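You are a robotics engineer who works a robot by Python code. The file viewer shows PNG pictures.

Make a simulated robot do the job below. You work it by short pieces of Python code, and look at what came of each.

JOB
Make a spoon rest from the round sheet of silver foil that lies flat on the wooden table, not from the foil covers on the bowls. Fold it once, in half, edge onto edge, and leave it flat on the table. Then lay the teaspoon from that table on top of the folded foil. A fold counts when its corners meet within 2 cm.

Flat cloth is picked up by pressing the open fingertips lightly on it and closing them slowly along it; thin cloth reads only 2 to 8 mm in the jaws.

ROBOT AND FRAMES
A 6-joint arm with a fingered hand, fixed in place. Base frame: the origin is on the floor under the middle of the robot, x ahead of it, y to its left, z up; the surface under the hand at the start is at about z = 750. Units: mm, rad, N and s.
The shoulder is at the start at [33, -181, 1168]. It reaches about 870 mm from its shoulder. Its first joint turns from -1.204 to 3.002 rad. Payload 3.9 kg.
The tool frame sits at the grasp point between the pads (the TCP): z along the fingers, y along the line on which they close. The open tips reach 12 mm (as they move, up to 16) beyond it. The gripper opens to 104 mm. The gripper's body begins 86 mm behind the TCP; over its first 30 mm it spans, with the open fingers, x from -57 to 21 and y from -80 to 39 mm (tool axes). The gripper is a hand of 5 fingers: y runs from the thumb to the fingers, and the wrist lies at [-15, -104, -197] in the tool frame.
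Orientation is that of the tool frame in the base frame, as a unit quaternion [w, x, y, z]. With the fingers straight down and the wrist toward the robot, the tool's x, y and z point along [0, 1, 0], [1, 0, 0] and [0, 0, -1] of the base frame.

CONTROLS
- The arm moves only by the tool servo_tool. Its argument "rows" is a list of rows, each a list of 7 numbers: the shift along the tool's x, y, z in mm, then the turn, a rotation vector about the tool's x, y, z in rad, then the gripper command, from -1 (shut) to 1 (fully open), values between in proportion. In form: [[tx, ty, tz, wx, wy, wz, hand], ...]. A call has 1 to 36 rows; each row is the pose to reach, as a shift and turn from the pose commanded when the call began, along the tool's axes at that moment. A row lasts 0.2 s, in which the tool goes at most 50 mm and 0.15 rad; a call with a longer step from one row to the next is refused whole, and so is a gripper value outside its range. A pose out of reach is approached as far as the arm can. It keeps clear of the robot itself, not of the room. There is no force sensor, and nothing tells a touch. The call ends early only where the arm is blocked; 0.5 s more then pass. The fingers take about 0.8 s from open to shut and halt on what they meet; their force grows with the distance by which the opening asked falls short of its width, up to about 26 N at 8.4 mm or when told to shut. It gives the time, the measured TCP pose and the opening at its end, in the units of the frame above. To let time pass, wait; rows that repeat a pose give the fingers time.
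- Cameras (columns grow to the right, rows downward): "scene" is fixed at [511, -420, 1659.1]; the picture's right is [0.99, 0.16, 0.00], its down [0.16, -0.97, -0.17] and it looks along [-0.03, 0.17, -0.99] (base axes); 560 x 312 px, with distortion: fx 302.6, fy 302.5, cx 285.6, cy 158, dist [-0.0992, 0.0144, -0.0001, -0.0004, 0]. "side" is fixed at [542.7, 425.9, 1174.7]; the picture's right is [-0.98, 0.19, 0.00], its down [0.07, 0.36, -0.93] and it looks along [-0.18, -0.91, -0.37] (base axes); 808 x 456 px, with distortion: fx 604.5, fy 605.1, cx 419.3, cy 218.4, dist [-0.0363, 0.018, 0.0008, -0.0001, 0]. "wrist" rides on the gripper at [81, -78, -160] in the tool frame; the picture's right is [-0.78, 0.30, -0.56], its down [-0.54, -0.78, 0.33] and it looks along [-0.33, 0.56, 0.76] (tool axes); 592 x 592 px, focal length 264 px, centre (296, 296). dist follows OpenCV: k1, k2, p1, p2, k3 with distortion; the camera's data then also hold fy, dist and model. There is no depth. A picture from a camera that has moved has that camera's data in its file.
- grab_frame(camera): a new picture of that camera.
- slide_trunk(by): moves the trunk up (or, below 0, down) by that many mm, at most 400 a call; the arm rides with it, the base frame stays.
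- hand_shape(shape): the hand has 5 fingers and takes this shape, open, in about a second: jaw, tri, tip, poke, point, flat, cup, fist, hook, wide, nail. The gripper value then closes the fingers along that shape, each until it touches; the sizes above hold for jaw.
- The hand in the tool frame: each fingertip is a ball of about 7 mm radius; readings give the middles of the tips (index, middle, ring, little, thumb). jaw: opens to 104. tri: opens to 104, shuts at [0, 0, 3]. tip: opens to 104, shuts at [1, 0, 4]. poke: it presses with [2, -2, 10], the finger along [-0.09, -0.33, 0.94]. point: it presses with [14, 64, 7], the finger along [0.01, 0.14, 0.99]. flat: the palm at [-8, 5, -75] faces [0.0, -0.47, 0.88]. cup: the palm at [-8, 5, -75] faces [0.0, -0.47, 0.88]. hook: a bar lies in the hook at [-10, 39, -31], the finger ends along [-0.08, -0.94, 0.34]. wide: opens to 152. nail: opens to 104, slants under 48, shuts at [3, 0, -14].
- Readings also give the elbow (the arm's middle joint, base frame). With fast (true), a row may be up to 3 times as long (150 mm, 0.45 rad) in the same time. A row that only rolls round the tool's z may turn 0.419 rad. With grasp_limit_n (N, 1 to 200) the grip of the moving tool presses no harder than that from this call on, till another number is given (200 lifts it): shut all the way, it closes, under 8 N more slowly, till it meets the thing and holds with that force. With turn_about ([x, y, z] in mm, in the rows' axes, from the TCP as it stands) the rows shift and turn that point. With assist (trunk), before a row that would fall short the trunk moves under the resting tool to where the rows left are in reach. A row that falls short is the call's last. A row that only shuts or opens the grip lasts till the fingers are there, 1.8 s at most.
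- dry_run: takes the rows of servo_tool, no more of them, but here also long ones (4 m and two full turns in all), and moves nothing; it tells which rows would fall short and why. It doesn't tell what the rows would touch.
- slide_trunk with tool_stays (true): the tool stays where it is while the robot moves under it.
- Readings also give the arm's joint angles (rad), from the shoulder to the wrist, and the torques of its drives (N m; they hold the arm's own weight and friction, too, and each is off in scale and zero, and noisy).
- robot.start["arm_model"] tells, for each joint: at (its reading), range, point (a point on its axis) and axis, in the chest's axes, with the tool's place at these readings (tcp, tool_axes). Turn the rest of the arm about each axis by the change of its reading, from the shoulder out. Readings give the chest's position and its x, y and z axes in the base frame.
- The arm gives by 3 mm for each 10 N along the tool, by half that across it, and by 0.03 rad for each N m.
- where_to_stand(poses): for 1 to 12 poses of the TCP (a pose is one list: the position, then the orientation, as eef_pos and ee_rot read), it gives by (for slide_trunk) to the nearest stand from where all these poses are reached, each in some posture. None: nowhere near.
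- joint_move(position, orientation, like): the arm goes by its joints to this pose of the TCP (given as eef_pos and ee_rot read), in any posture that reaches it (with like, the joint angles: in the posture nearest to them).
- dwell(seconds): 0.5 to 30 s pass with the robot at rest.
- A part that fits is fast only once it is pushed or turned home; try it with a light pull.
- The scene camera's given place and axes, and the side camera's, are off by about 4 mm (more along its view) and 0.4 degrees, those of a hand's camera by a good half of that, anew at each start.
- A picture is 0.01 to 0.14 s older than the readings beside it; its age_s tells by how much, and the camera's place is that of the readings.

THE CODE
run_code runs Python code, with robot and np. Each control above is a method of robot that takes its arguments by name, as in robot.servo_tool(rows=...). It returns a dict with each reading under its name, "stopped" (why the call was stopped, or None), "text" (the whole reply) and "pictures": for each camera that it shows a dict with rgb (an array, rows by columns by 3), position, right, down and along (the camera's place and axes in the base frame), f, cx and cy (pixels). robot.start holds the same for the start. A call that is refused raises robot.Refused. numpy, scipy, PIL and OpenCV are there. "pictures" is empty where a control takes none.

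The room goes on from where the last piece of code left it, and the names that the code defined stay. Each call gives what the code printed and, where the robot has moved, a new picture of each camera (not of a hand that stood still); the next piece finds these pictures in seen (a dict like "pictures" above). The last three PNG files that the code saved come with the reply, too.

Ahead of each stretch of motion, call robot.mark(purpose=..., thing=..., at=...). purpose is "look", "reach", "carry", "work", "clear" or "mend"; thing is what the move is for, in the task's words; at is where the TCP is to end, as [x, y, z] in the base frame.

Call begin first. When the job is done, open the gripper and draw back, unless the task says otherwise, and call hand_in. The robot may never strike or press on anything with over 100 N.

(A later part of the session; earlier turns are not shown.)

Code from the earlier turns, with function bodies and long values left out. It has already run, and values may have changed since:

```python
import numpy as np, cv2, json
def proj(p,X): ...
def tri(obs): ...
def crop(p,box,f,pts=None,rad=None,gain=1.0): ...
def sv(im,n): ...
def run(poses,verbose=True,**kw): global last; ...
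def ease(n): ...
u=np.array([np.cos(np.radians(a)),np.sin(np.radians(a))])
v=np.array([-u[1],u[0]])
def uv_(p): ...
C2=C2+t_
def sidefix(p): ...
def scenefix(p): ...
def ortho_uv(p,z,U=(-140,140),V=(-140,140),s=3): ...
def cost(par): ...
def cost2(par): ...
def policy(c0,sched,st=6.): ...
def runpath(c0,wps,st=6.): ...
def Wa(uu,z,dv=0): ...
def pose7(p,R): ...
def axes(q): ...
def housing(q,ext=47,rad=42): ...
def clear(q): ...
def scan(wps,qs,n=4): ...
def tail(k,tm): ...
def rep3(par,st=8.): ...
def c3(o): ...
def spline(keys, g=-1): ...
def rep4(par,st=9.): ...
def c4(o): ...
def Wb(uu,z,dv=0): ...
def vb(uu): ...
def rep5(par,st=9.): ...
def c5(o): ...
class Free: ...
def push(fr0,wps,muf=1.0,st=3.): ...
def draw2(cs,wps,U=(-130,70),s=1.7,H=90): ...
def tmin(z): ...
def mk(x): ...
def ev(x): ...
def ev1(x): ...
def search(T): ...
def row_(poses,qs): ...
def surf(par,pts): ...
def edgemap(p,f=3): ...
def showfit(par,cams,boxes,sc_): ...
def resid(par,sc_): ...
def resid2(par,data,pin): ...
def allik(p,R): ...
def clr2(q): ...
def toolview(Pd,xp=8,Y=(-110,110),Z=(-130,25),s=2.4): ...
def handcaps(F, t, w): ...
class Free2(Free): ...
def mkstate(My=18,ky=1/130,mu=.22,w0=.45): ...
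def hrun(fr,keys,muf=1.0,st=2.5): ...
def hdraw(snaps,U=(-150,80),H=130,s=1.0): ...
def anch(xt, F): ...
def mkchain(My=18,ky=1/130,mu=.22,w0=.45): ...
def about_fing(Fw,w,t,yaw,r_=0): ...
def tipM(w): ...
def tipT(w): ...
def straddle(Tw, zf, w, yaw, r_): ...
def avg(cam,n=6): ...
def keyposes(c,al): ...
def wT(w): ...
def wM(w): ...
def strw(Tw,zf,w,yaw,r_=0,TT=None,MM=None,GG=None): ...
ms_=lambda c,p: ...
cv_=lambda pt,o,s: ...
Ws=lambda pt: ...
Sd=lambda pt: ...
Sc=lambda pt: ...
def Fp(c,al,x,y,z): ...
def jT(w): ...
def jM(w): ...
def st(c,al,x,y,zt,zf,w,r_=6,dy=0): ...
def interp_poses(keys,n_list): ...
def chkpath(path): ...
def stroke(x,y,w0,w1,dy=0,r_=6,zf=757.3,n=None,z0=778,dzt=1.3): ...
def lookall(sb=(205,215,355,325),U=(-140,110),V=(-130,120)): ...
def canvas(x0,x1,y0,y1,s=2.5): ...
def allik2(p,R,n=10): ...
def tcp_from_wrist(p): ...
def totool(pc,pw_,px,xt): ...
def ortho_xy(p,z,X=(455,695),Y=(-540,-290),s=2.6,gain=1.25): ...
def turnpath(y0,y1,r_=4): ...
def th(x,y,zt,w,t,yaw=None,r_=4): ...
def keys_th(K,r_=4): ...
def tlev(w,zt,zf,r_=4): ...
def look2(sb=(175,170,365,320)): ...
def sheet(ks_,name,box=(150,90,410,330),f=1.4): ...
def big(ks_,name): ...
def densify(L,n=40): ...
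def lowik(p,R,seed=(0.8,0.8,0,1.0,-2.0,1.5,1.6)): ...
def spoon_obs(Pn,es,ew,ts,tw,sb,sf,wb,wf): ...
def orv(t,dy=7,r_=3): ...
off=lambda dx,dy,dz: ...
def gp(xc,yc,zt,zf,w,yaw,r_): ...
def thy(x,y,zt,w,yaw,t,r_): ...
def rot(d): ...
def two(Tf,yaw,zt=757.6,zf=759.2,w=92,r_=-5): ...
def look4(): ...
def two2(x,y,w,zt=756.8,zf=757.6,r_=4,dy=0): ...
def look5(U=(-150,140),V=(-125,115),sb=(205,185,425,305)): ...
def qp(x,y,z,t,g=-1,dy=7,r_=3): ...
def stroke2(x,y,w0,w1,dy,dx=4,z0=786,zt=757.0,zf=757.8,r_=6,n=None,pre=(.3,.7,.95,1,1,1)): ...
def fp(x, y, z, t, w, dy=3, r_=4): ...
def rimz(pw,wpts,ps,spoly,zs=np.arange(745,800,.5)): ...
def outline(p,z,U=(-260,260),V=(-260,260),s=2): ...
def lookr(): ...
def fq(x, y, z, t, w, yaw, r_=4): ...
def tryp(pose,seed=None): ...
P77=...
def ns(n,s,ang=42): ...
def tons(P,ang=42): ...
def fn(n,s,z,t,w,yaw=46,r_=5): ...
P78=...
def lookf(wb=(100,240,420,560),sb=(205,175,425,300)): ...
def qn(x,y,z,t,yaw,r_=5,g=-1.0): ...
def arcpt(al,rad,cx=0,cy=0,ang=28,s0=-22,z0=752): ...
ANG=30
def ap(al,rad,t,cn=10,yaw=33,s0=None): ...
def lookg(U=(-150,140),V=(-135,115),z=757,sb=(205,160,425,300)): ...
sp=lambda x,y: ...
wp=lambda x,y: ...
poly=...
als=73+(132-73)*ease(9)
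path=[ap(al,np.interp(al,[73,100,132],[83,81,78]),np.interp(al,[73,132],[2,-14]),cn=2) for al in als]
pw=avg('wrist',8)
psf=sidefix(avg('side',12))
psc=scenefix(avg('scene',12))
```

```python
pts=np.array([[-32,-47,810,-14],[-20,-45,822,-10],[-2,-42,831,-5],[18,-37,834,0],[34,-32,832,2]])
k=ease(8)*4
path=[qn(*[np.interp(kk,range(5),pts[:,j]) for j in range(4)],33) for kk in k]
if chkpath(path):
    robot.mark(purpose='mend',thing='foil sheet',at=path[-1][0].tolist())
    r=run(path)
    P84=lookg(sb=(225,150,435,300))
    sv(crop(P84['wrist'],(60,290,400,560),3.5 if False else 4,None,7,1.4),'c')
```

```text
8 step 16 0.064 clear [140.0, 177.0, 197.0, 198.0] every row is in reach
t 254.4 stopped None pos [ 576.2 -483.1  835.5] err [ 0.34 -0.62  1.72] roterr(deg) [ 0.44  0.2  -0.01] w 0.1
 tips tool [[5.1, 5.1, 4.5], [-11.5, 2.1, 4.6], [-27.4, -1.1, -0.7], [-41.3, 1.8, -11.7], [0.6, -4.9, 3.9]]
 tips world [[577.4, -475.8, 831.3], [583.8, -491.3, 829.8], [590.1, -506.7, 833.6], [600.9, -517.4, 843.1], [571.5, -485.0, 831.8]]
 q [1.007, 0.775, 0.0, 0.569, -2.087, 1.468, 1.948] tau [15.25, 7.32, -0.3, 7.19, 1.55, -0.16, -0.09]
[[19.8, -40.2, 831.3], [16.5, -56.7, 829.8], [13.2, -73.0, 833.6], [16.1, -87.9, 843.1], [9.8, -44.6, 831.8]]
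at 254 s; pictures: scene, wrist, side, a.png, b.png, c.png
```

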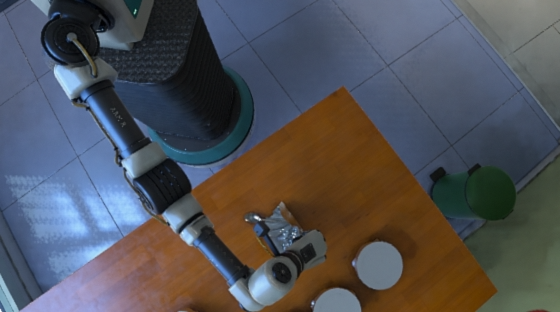

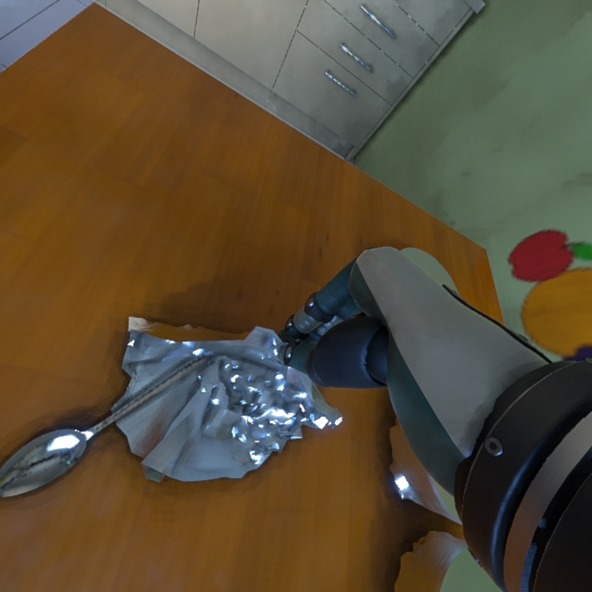

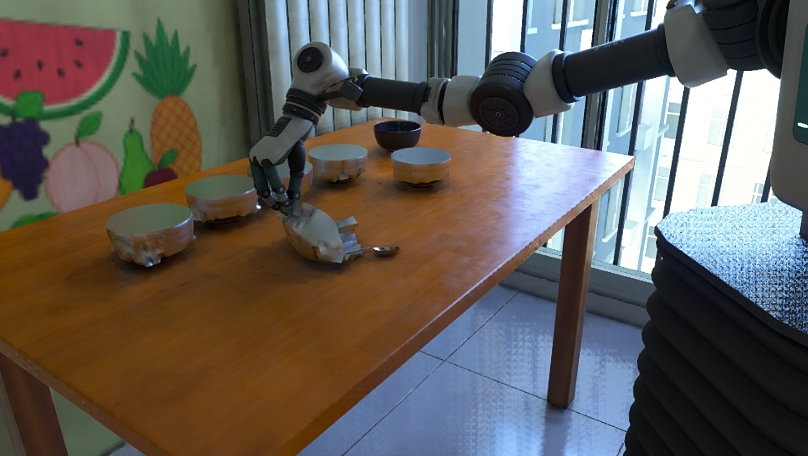

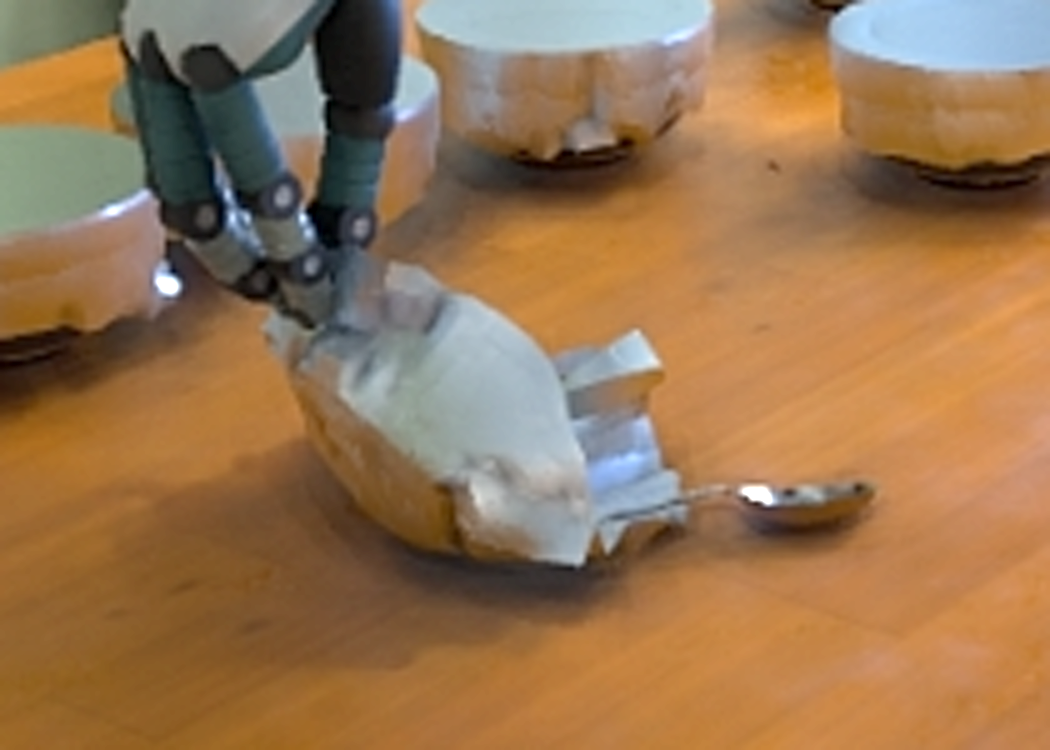

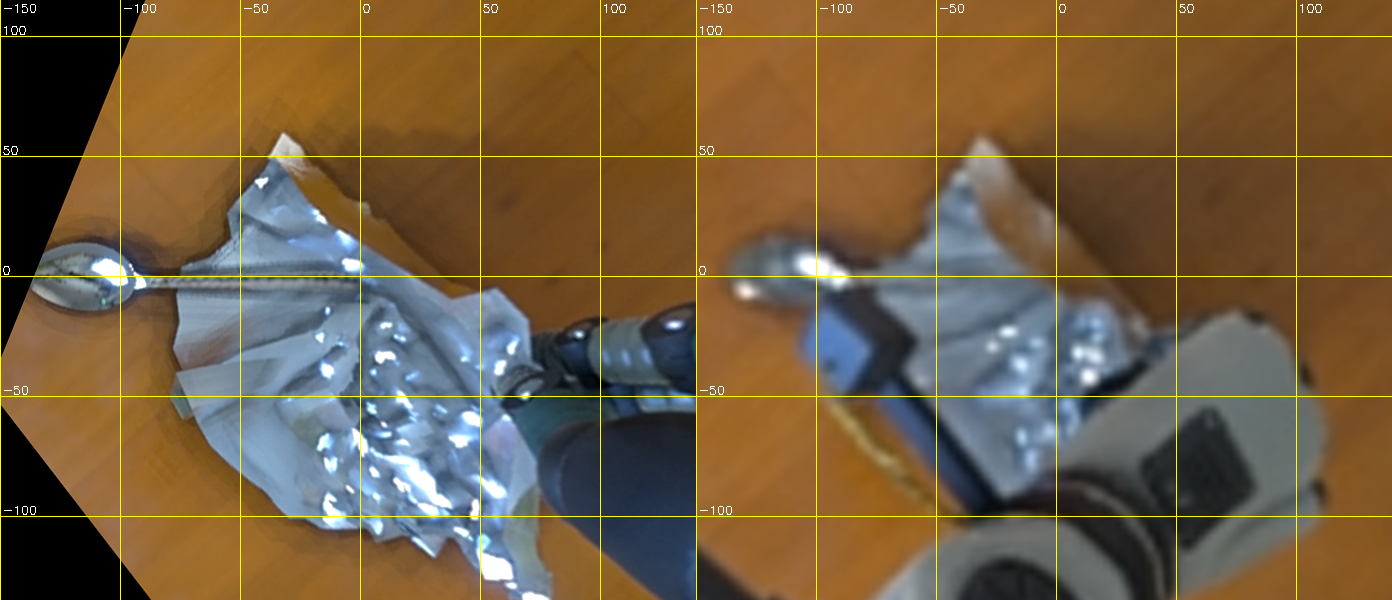

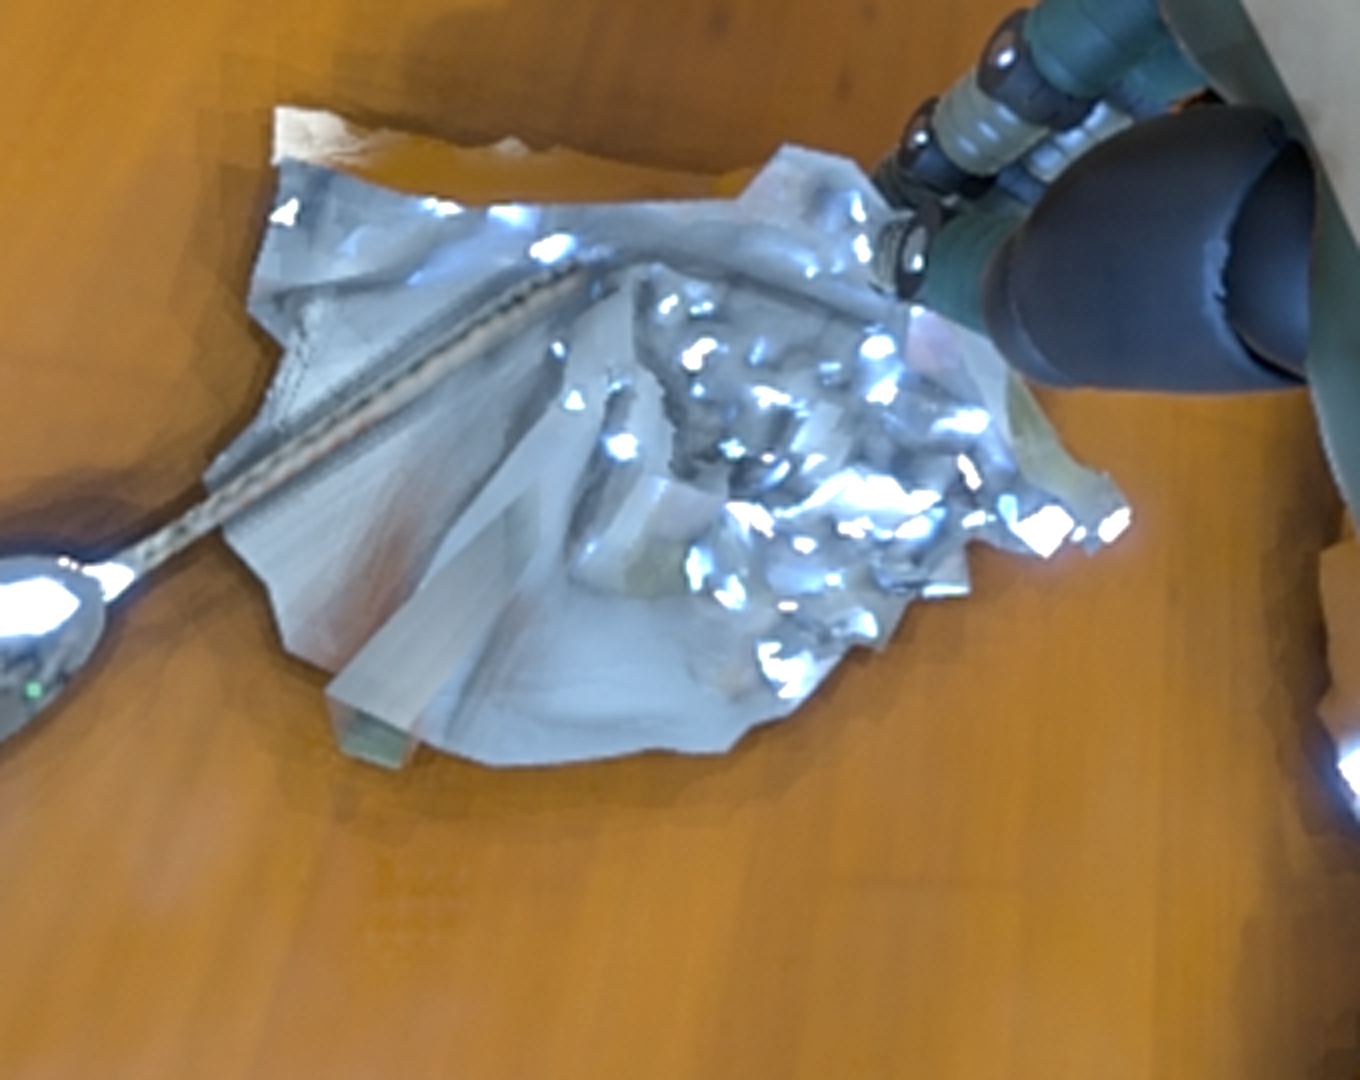

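```python
def enh(im,sig=12,k=2.2):
    f=cv2.cvtColor(im,cv2.COLOR_RGB2GRAY).astype(np.float32);f=np.log(f+20);b=cv2.GaussianBlur(f,(0,0),sig)
    return np.clip(128+(f-b)*128*k*2,0,255).astype(np.uint8)
def orth0(p,z,U,V,s):
    us=np.arange(U[0],U[1],1/s);vs=np.arange(V[1],V[0],-1/s);A,B=np.meshgrid(us,vs)
    X=C2[0]+A*u[0]+B*v[0];Y=C2[1]+A*u[1]+B*v[1]
    q=proj(p,np.c_[X.ravel(),Y.ravel(),np.full(X.size,z)]).astype(np.float32)
    return cv2.remap(p['rgb'],q[:,0].reshape(X.shape),q[:,1].reshape(X.shape),cv2.INTER_CUBIC)
for n,f in (('P74','a'),('P78','b'),('P73','c')):
    im=orth0(globals()[n]['wrist'],756,(-100,125),(-120,95),5.2)
    sv(enh(im),f)
```

```text
at 254 s; pictures: a.png, b.png, c.png
```

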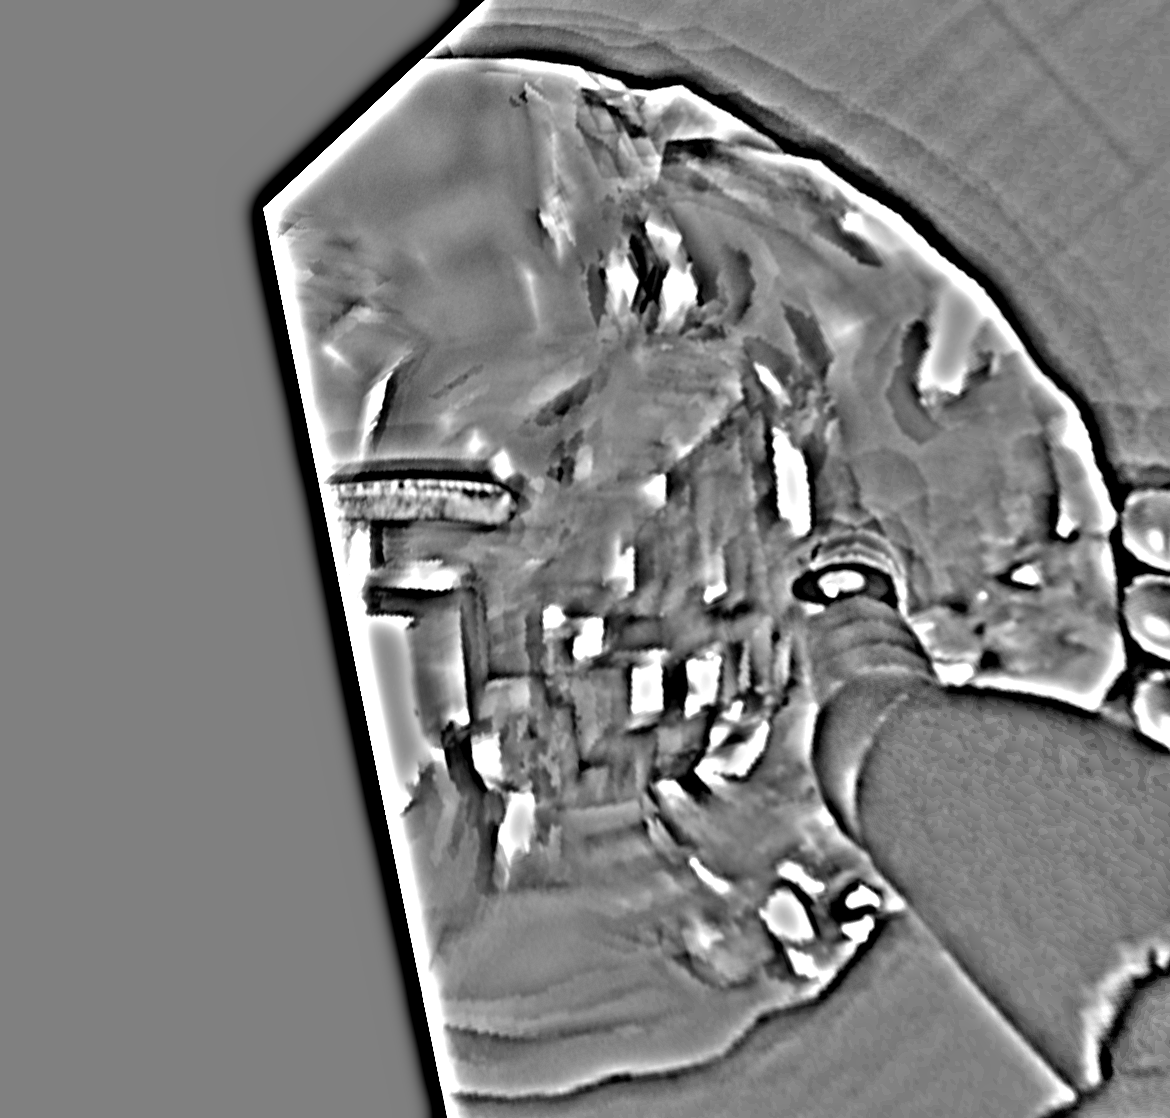

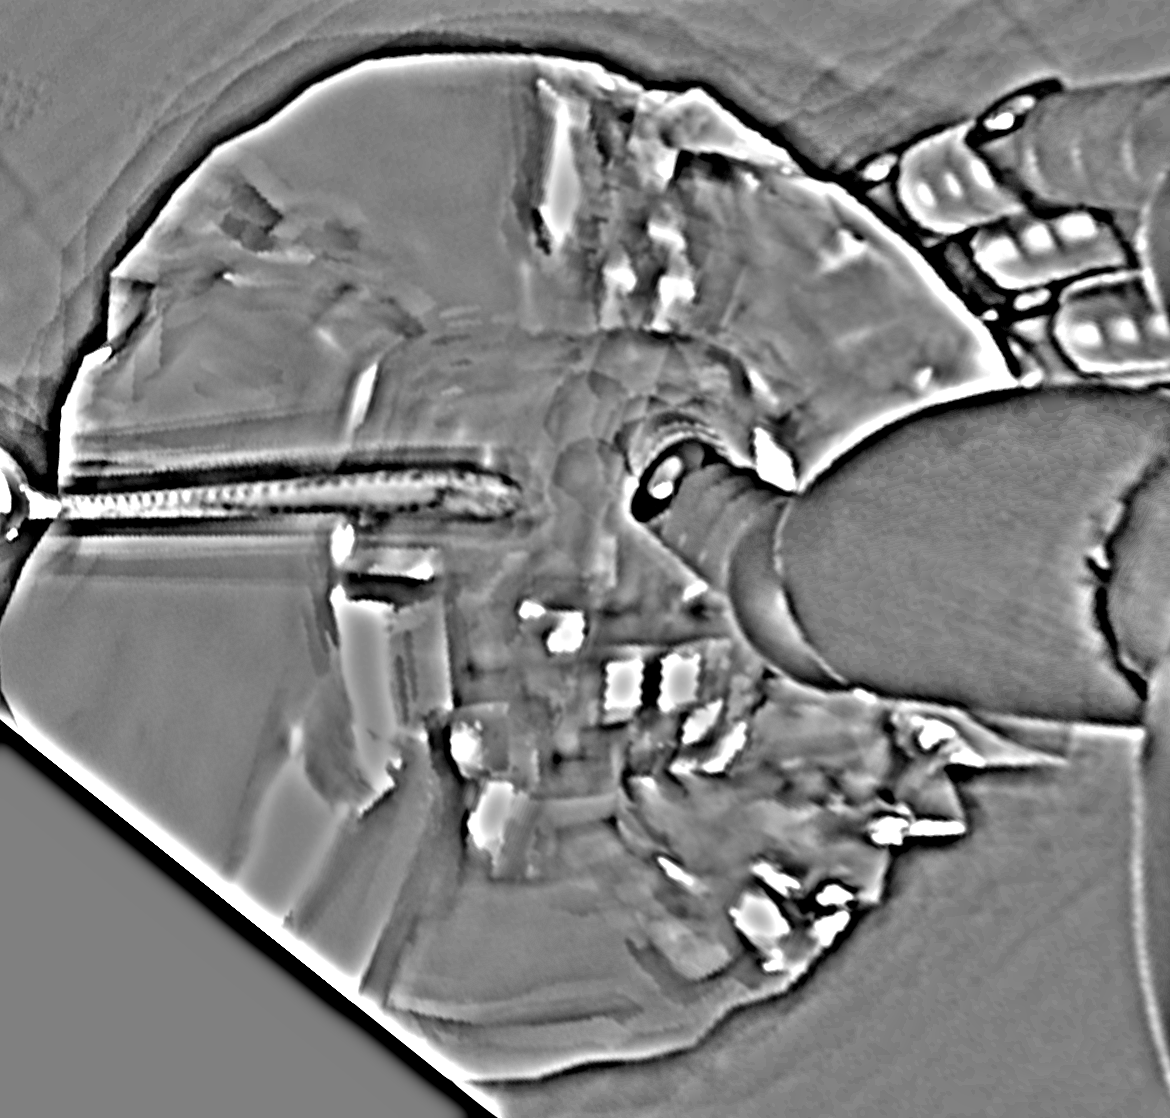

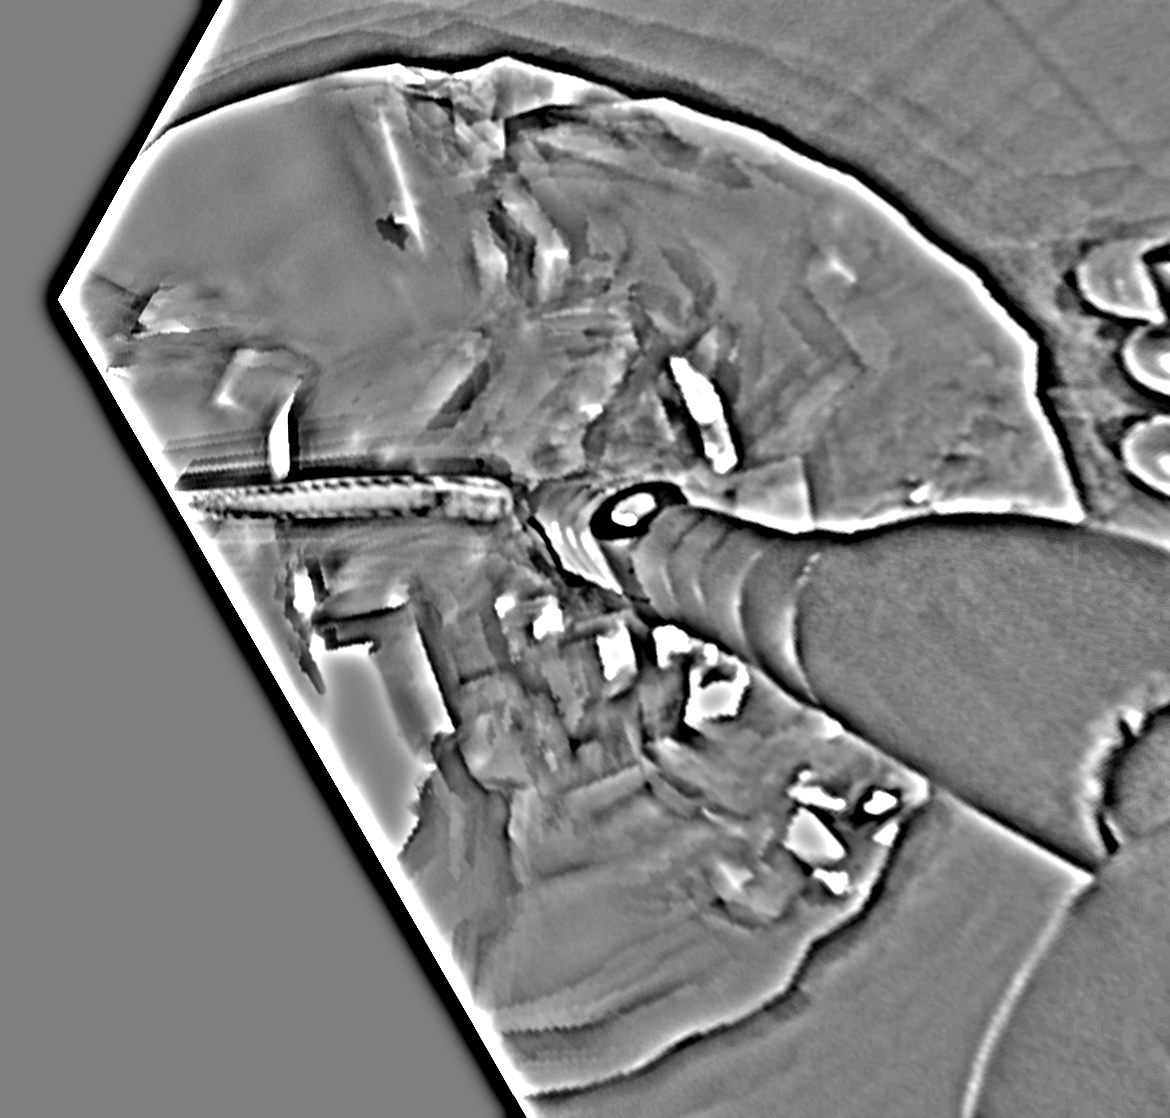

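```python
def sheet(ns_,cam,box,f,per=5):
    ims=[]
    for n in ns_:
        P=globals().get('P%d'%n,{})
        if cam in P:
            im=crop(P[cam],box,f,None,7,1.5).copy();cv2.putText(im,str(n),(5,25),0,.8,(255,255,255),2);ims.append(im)
    while len(ims)%per: ims.append(ims[0]*0)
    return np.vstack([np.hstack(ims[i:i+per]) for i in range(0,len(ims),per)])
sv(sheet(range(22,42),'side',(200,160,440,320),2,4),'a')
sv(sheet(range(42,62),'side',(200,160,440,320),2,4),'b')
```

```text
at 254 s; pictures: a.png, b.png
```

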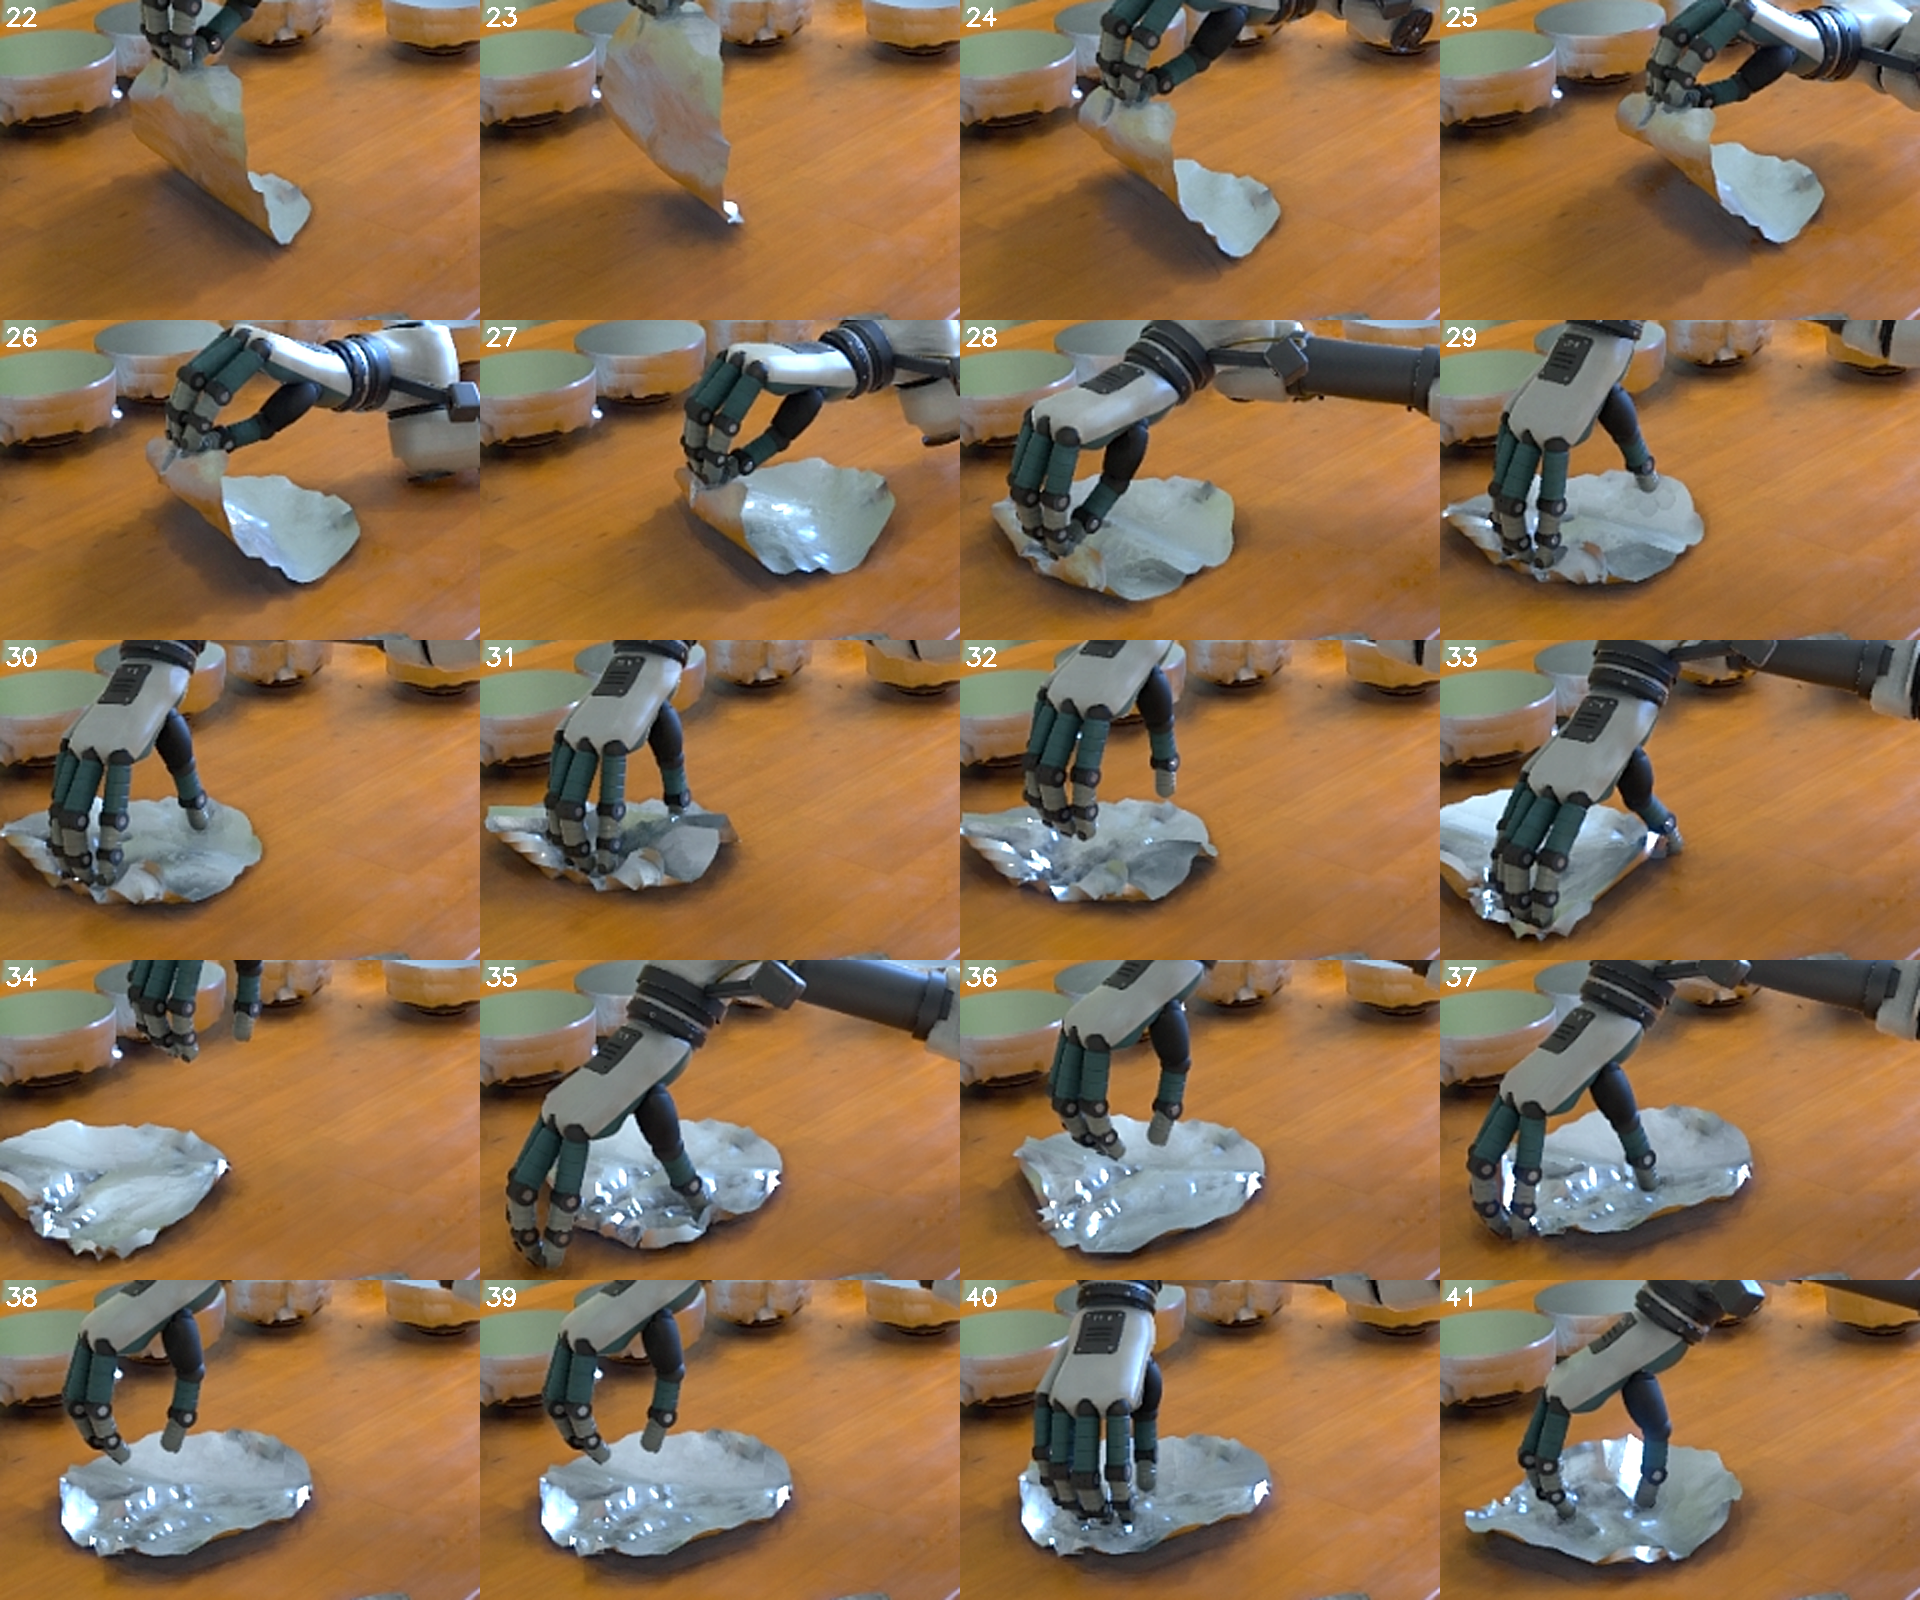

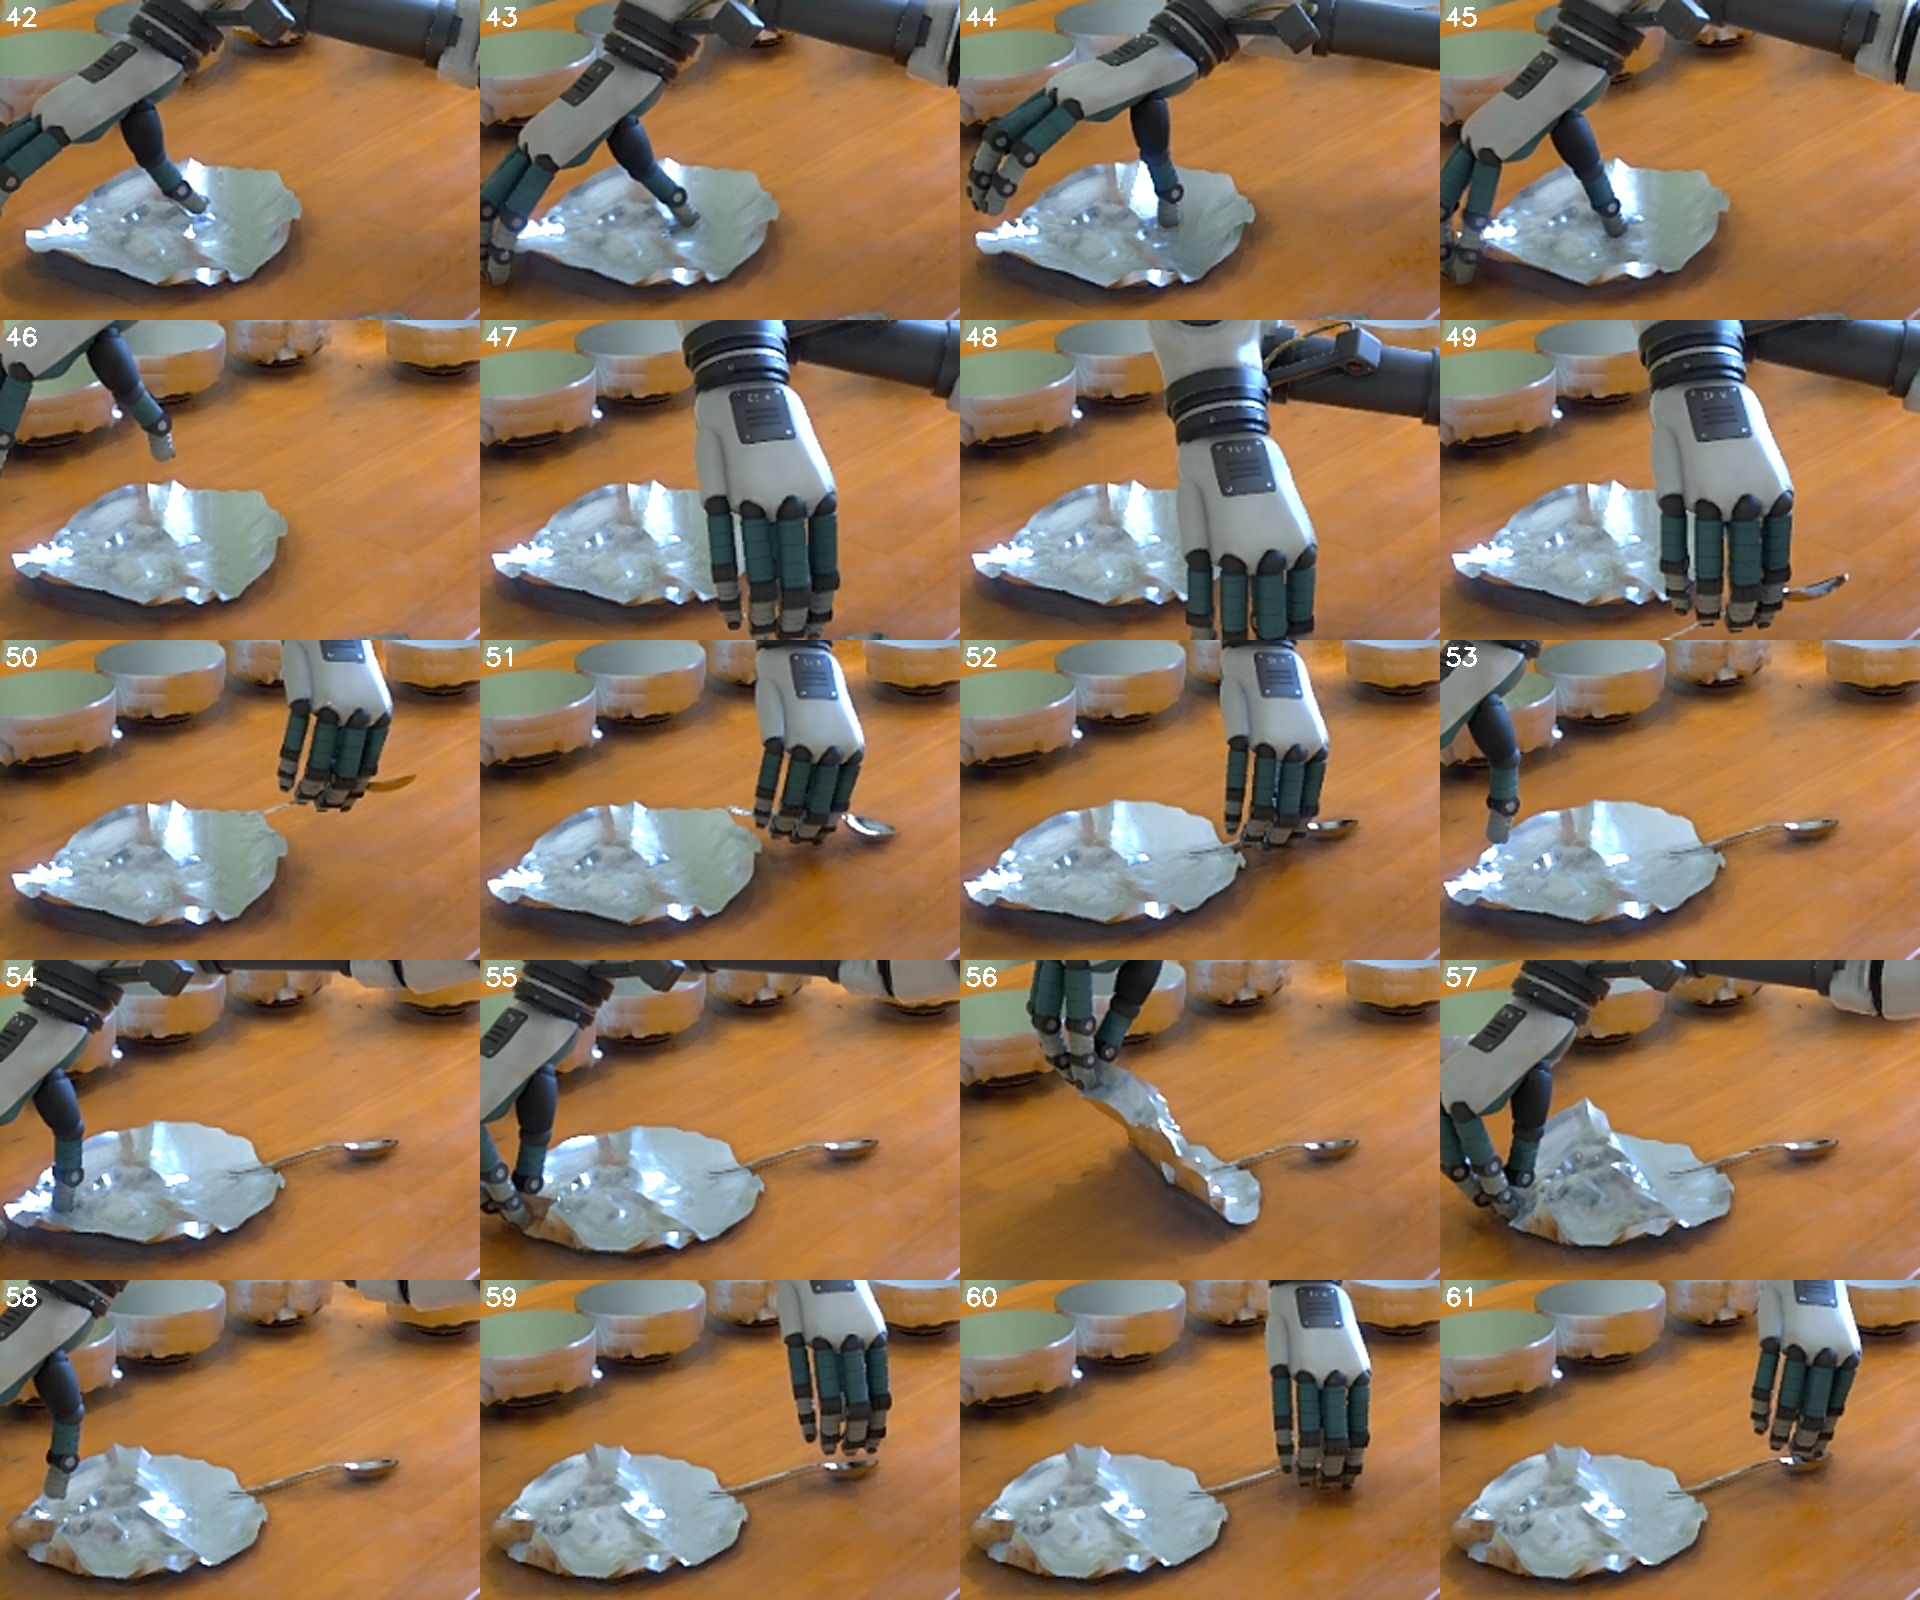

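```python
ims=[]
for n in (0,1,2,3):
    P=globals()['P%d'%n]
    for cam in ('scene','wrist'):
        if cam in P:
            p=scenefix(P[cam]) if cam=='scene' else P[cam]
            im=ortho_uv(p,751.5,(-90,170),(-110,150),1.8).copy();cv2.putText(im,cam+str(n),(5,450),0,.8,(255,255,255),2);ims.append(im)
while len(ims)%4: ims.append(ims[0]*0)
sv(np.vstack([np.hstack(ims[i:i+4]) for i in range(0,len(ims),4)]),'a')
sv(np.hstack([ortho_uv(P77['wrist'],764,(-120,130),(-125,110),3.4),ortho_uv(P78['wrist'],764,(-120,130),(-125,110),3.4)]),'b')
```

```text
at 254 s; pictures: a.png, b.png
```

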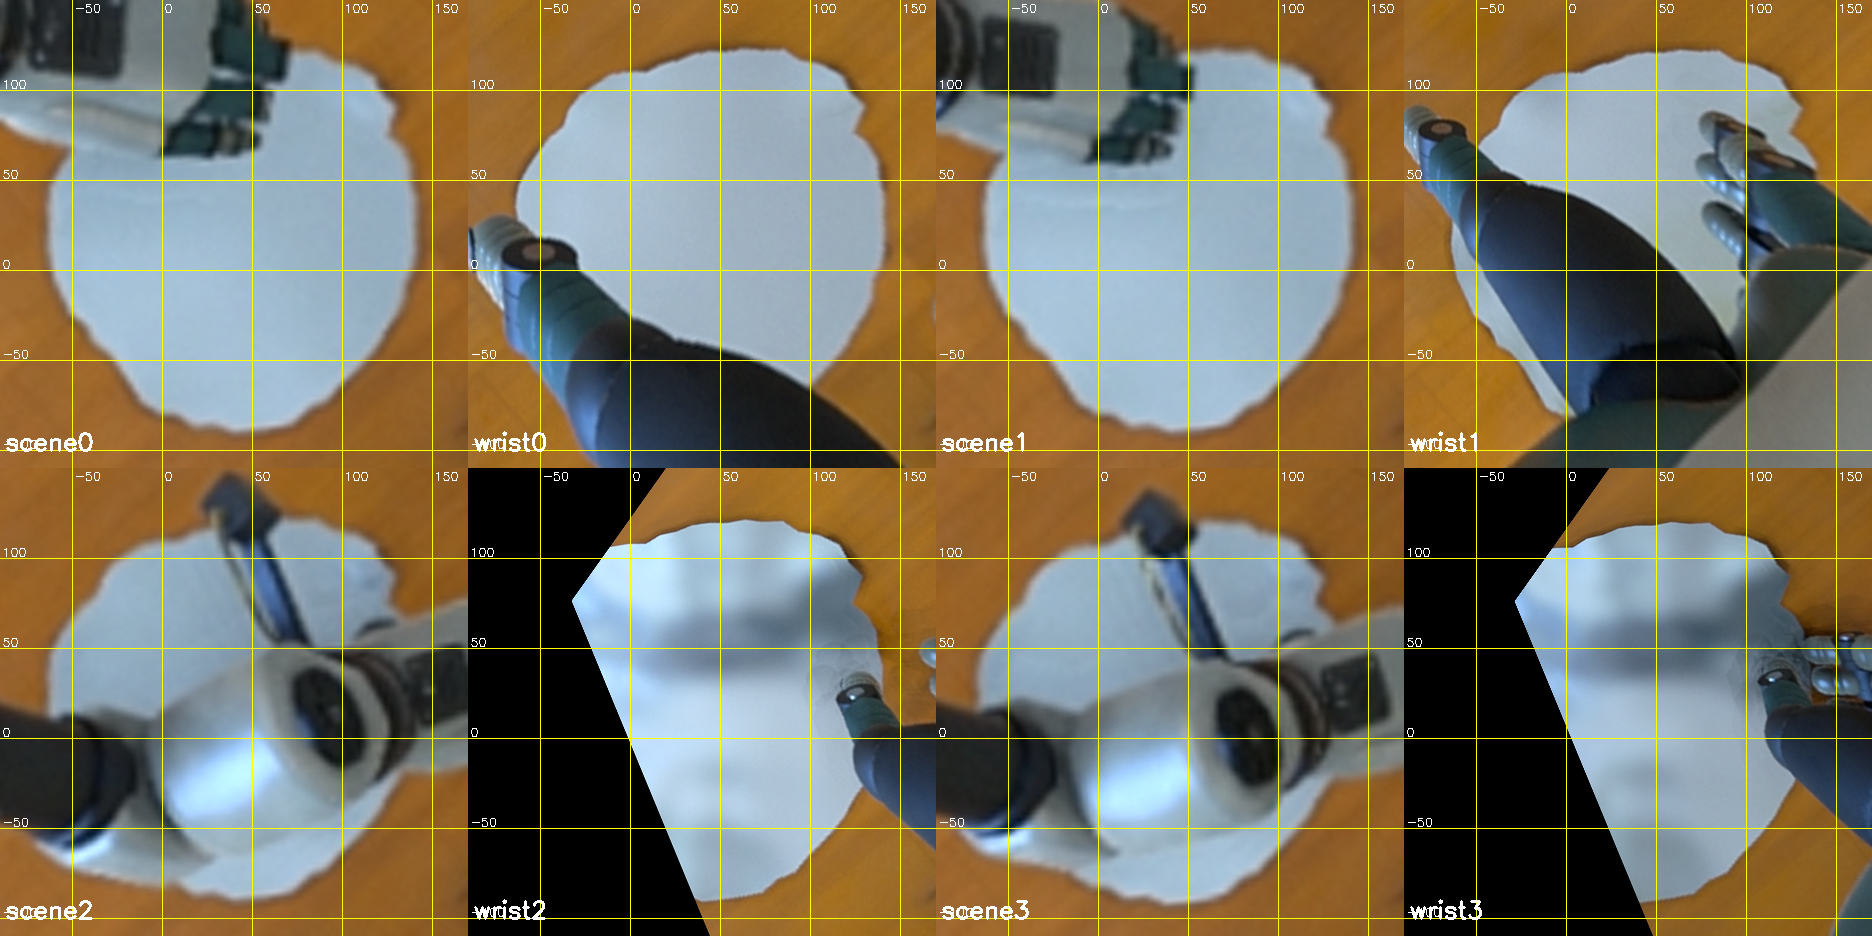

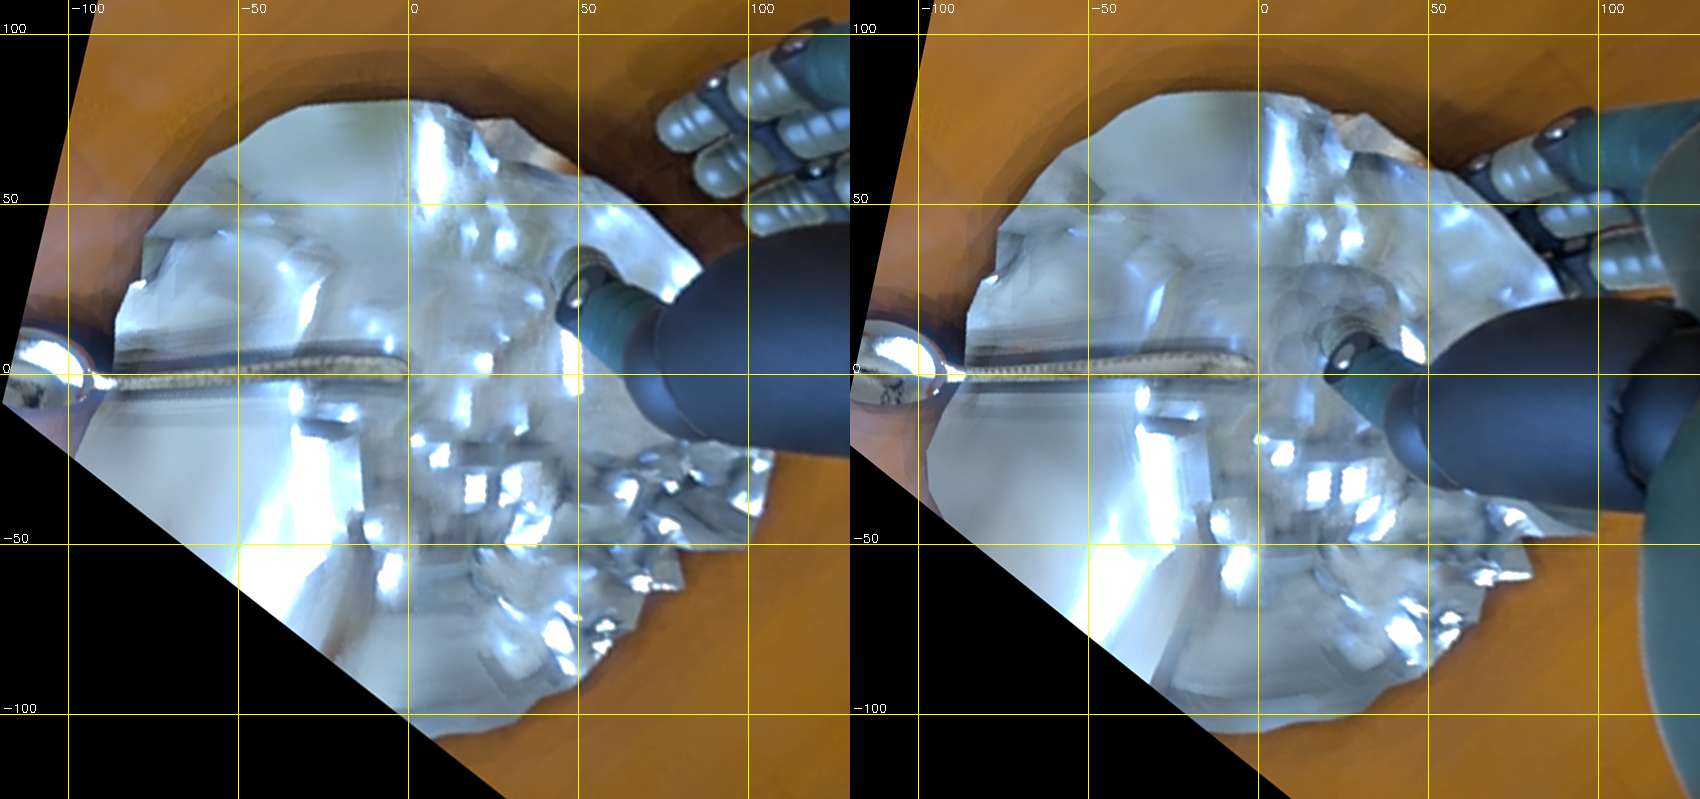

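```python
pts=np.array([[34,-32,832,2,33],[55,-29,826,4,26],[74,-26,812,5,18],[88,-23,796,4,11],[94,-22,786,2,8]])
k=ease(9)*4
path=[qn(*[np.interp(kk,range(5),pts[:,j]) for j in range(5)]) for kk in k]
print(np.round(lowik(*path[-1][:2])[0],2))
ANG=0
if chkpath(path):
    robot.mark(purpose='mend',thing='foil sheet',at=path[-1][0].tolist())
    r=run(path)
    P85=lookg(sb=(205,170,435,300))
    sv(crop(P85['wrist'],(40,280,400,592),3,None,7,1.4),'c')
```

```text
[ 1.03  0.66  0.    0.47 -2.26  1.12  2.32]
9 step 15 0.089 clear [198.0, 199.0, 173.0, 166.0] every row is in reach
t 257.0 stopped None pos [ 633.7 -469.5  788.7] err [-1.2  -1.07  0.92] roterr(deg) [ 0.33  0.11 -0.04] w 0.1
 tips tool [[5.1, 5.1, 4.5], [-11.5, 2.1, 4.6], [-27.4, -1.1, -0.7], [-41.3, 1.8, -11.7], [0.6, -4.9, 3.9]]
 tips world [[637.8, -463.4, 784.5], [637.1, -480.2, 783.0], [636.3, -496.7, 786.9], [641.6, -511.0, 796.4], [628.6, -469.2, 785.1]]
 q [1.007, 0.667, 0.0, 0.52, -2.253, 1.133, 2.344] tau [16.98, 6.96, -0.3, 7.08, 1.49, -0.39, -0.1]
[[98.5, -16.8, 784.5], [96.6, -33.5, 783.0], [94.7, -50.0, 786.9], [98.9, -64.6, 796.4], [88.9, -22.0, 785.1]]
at 257 s; pictures: scene, wrist, side, a.png, b.png, c.png
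```

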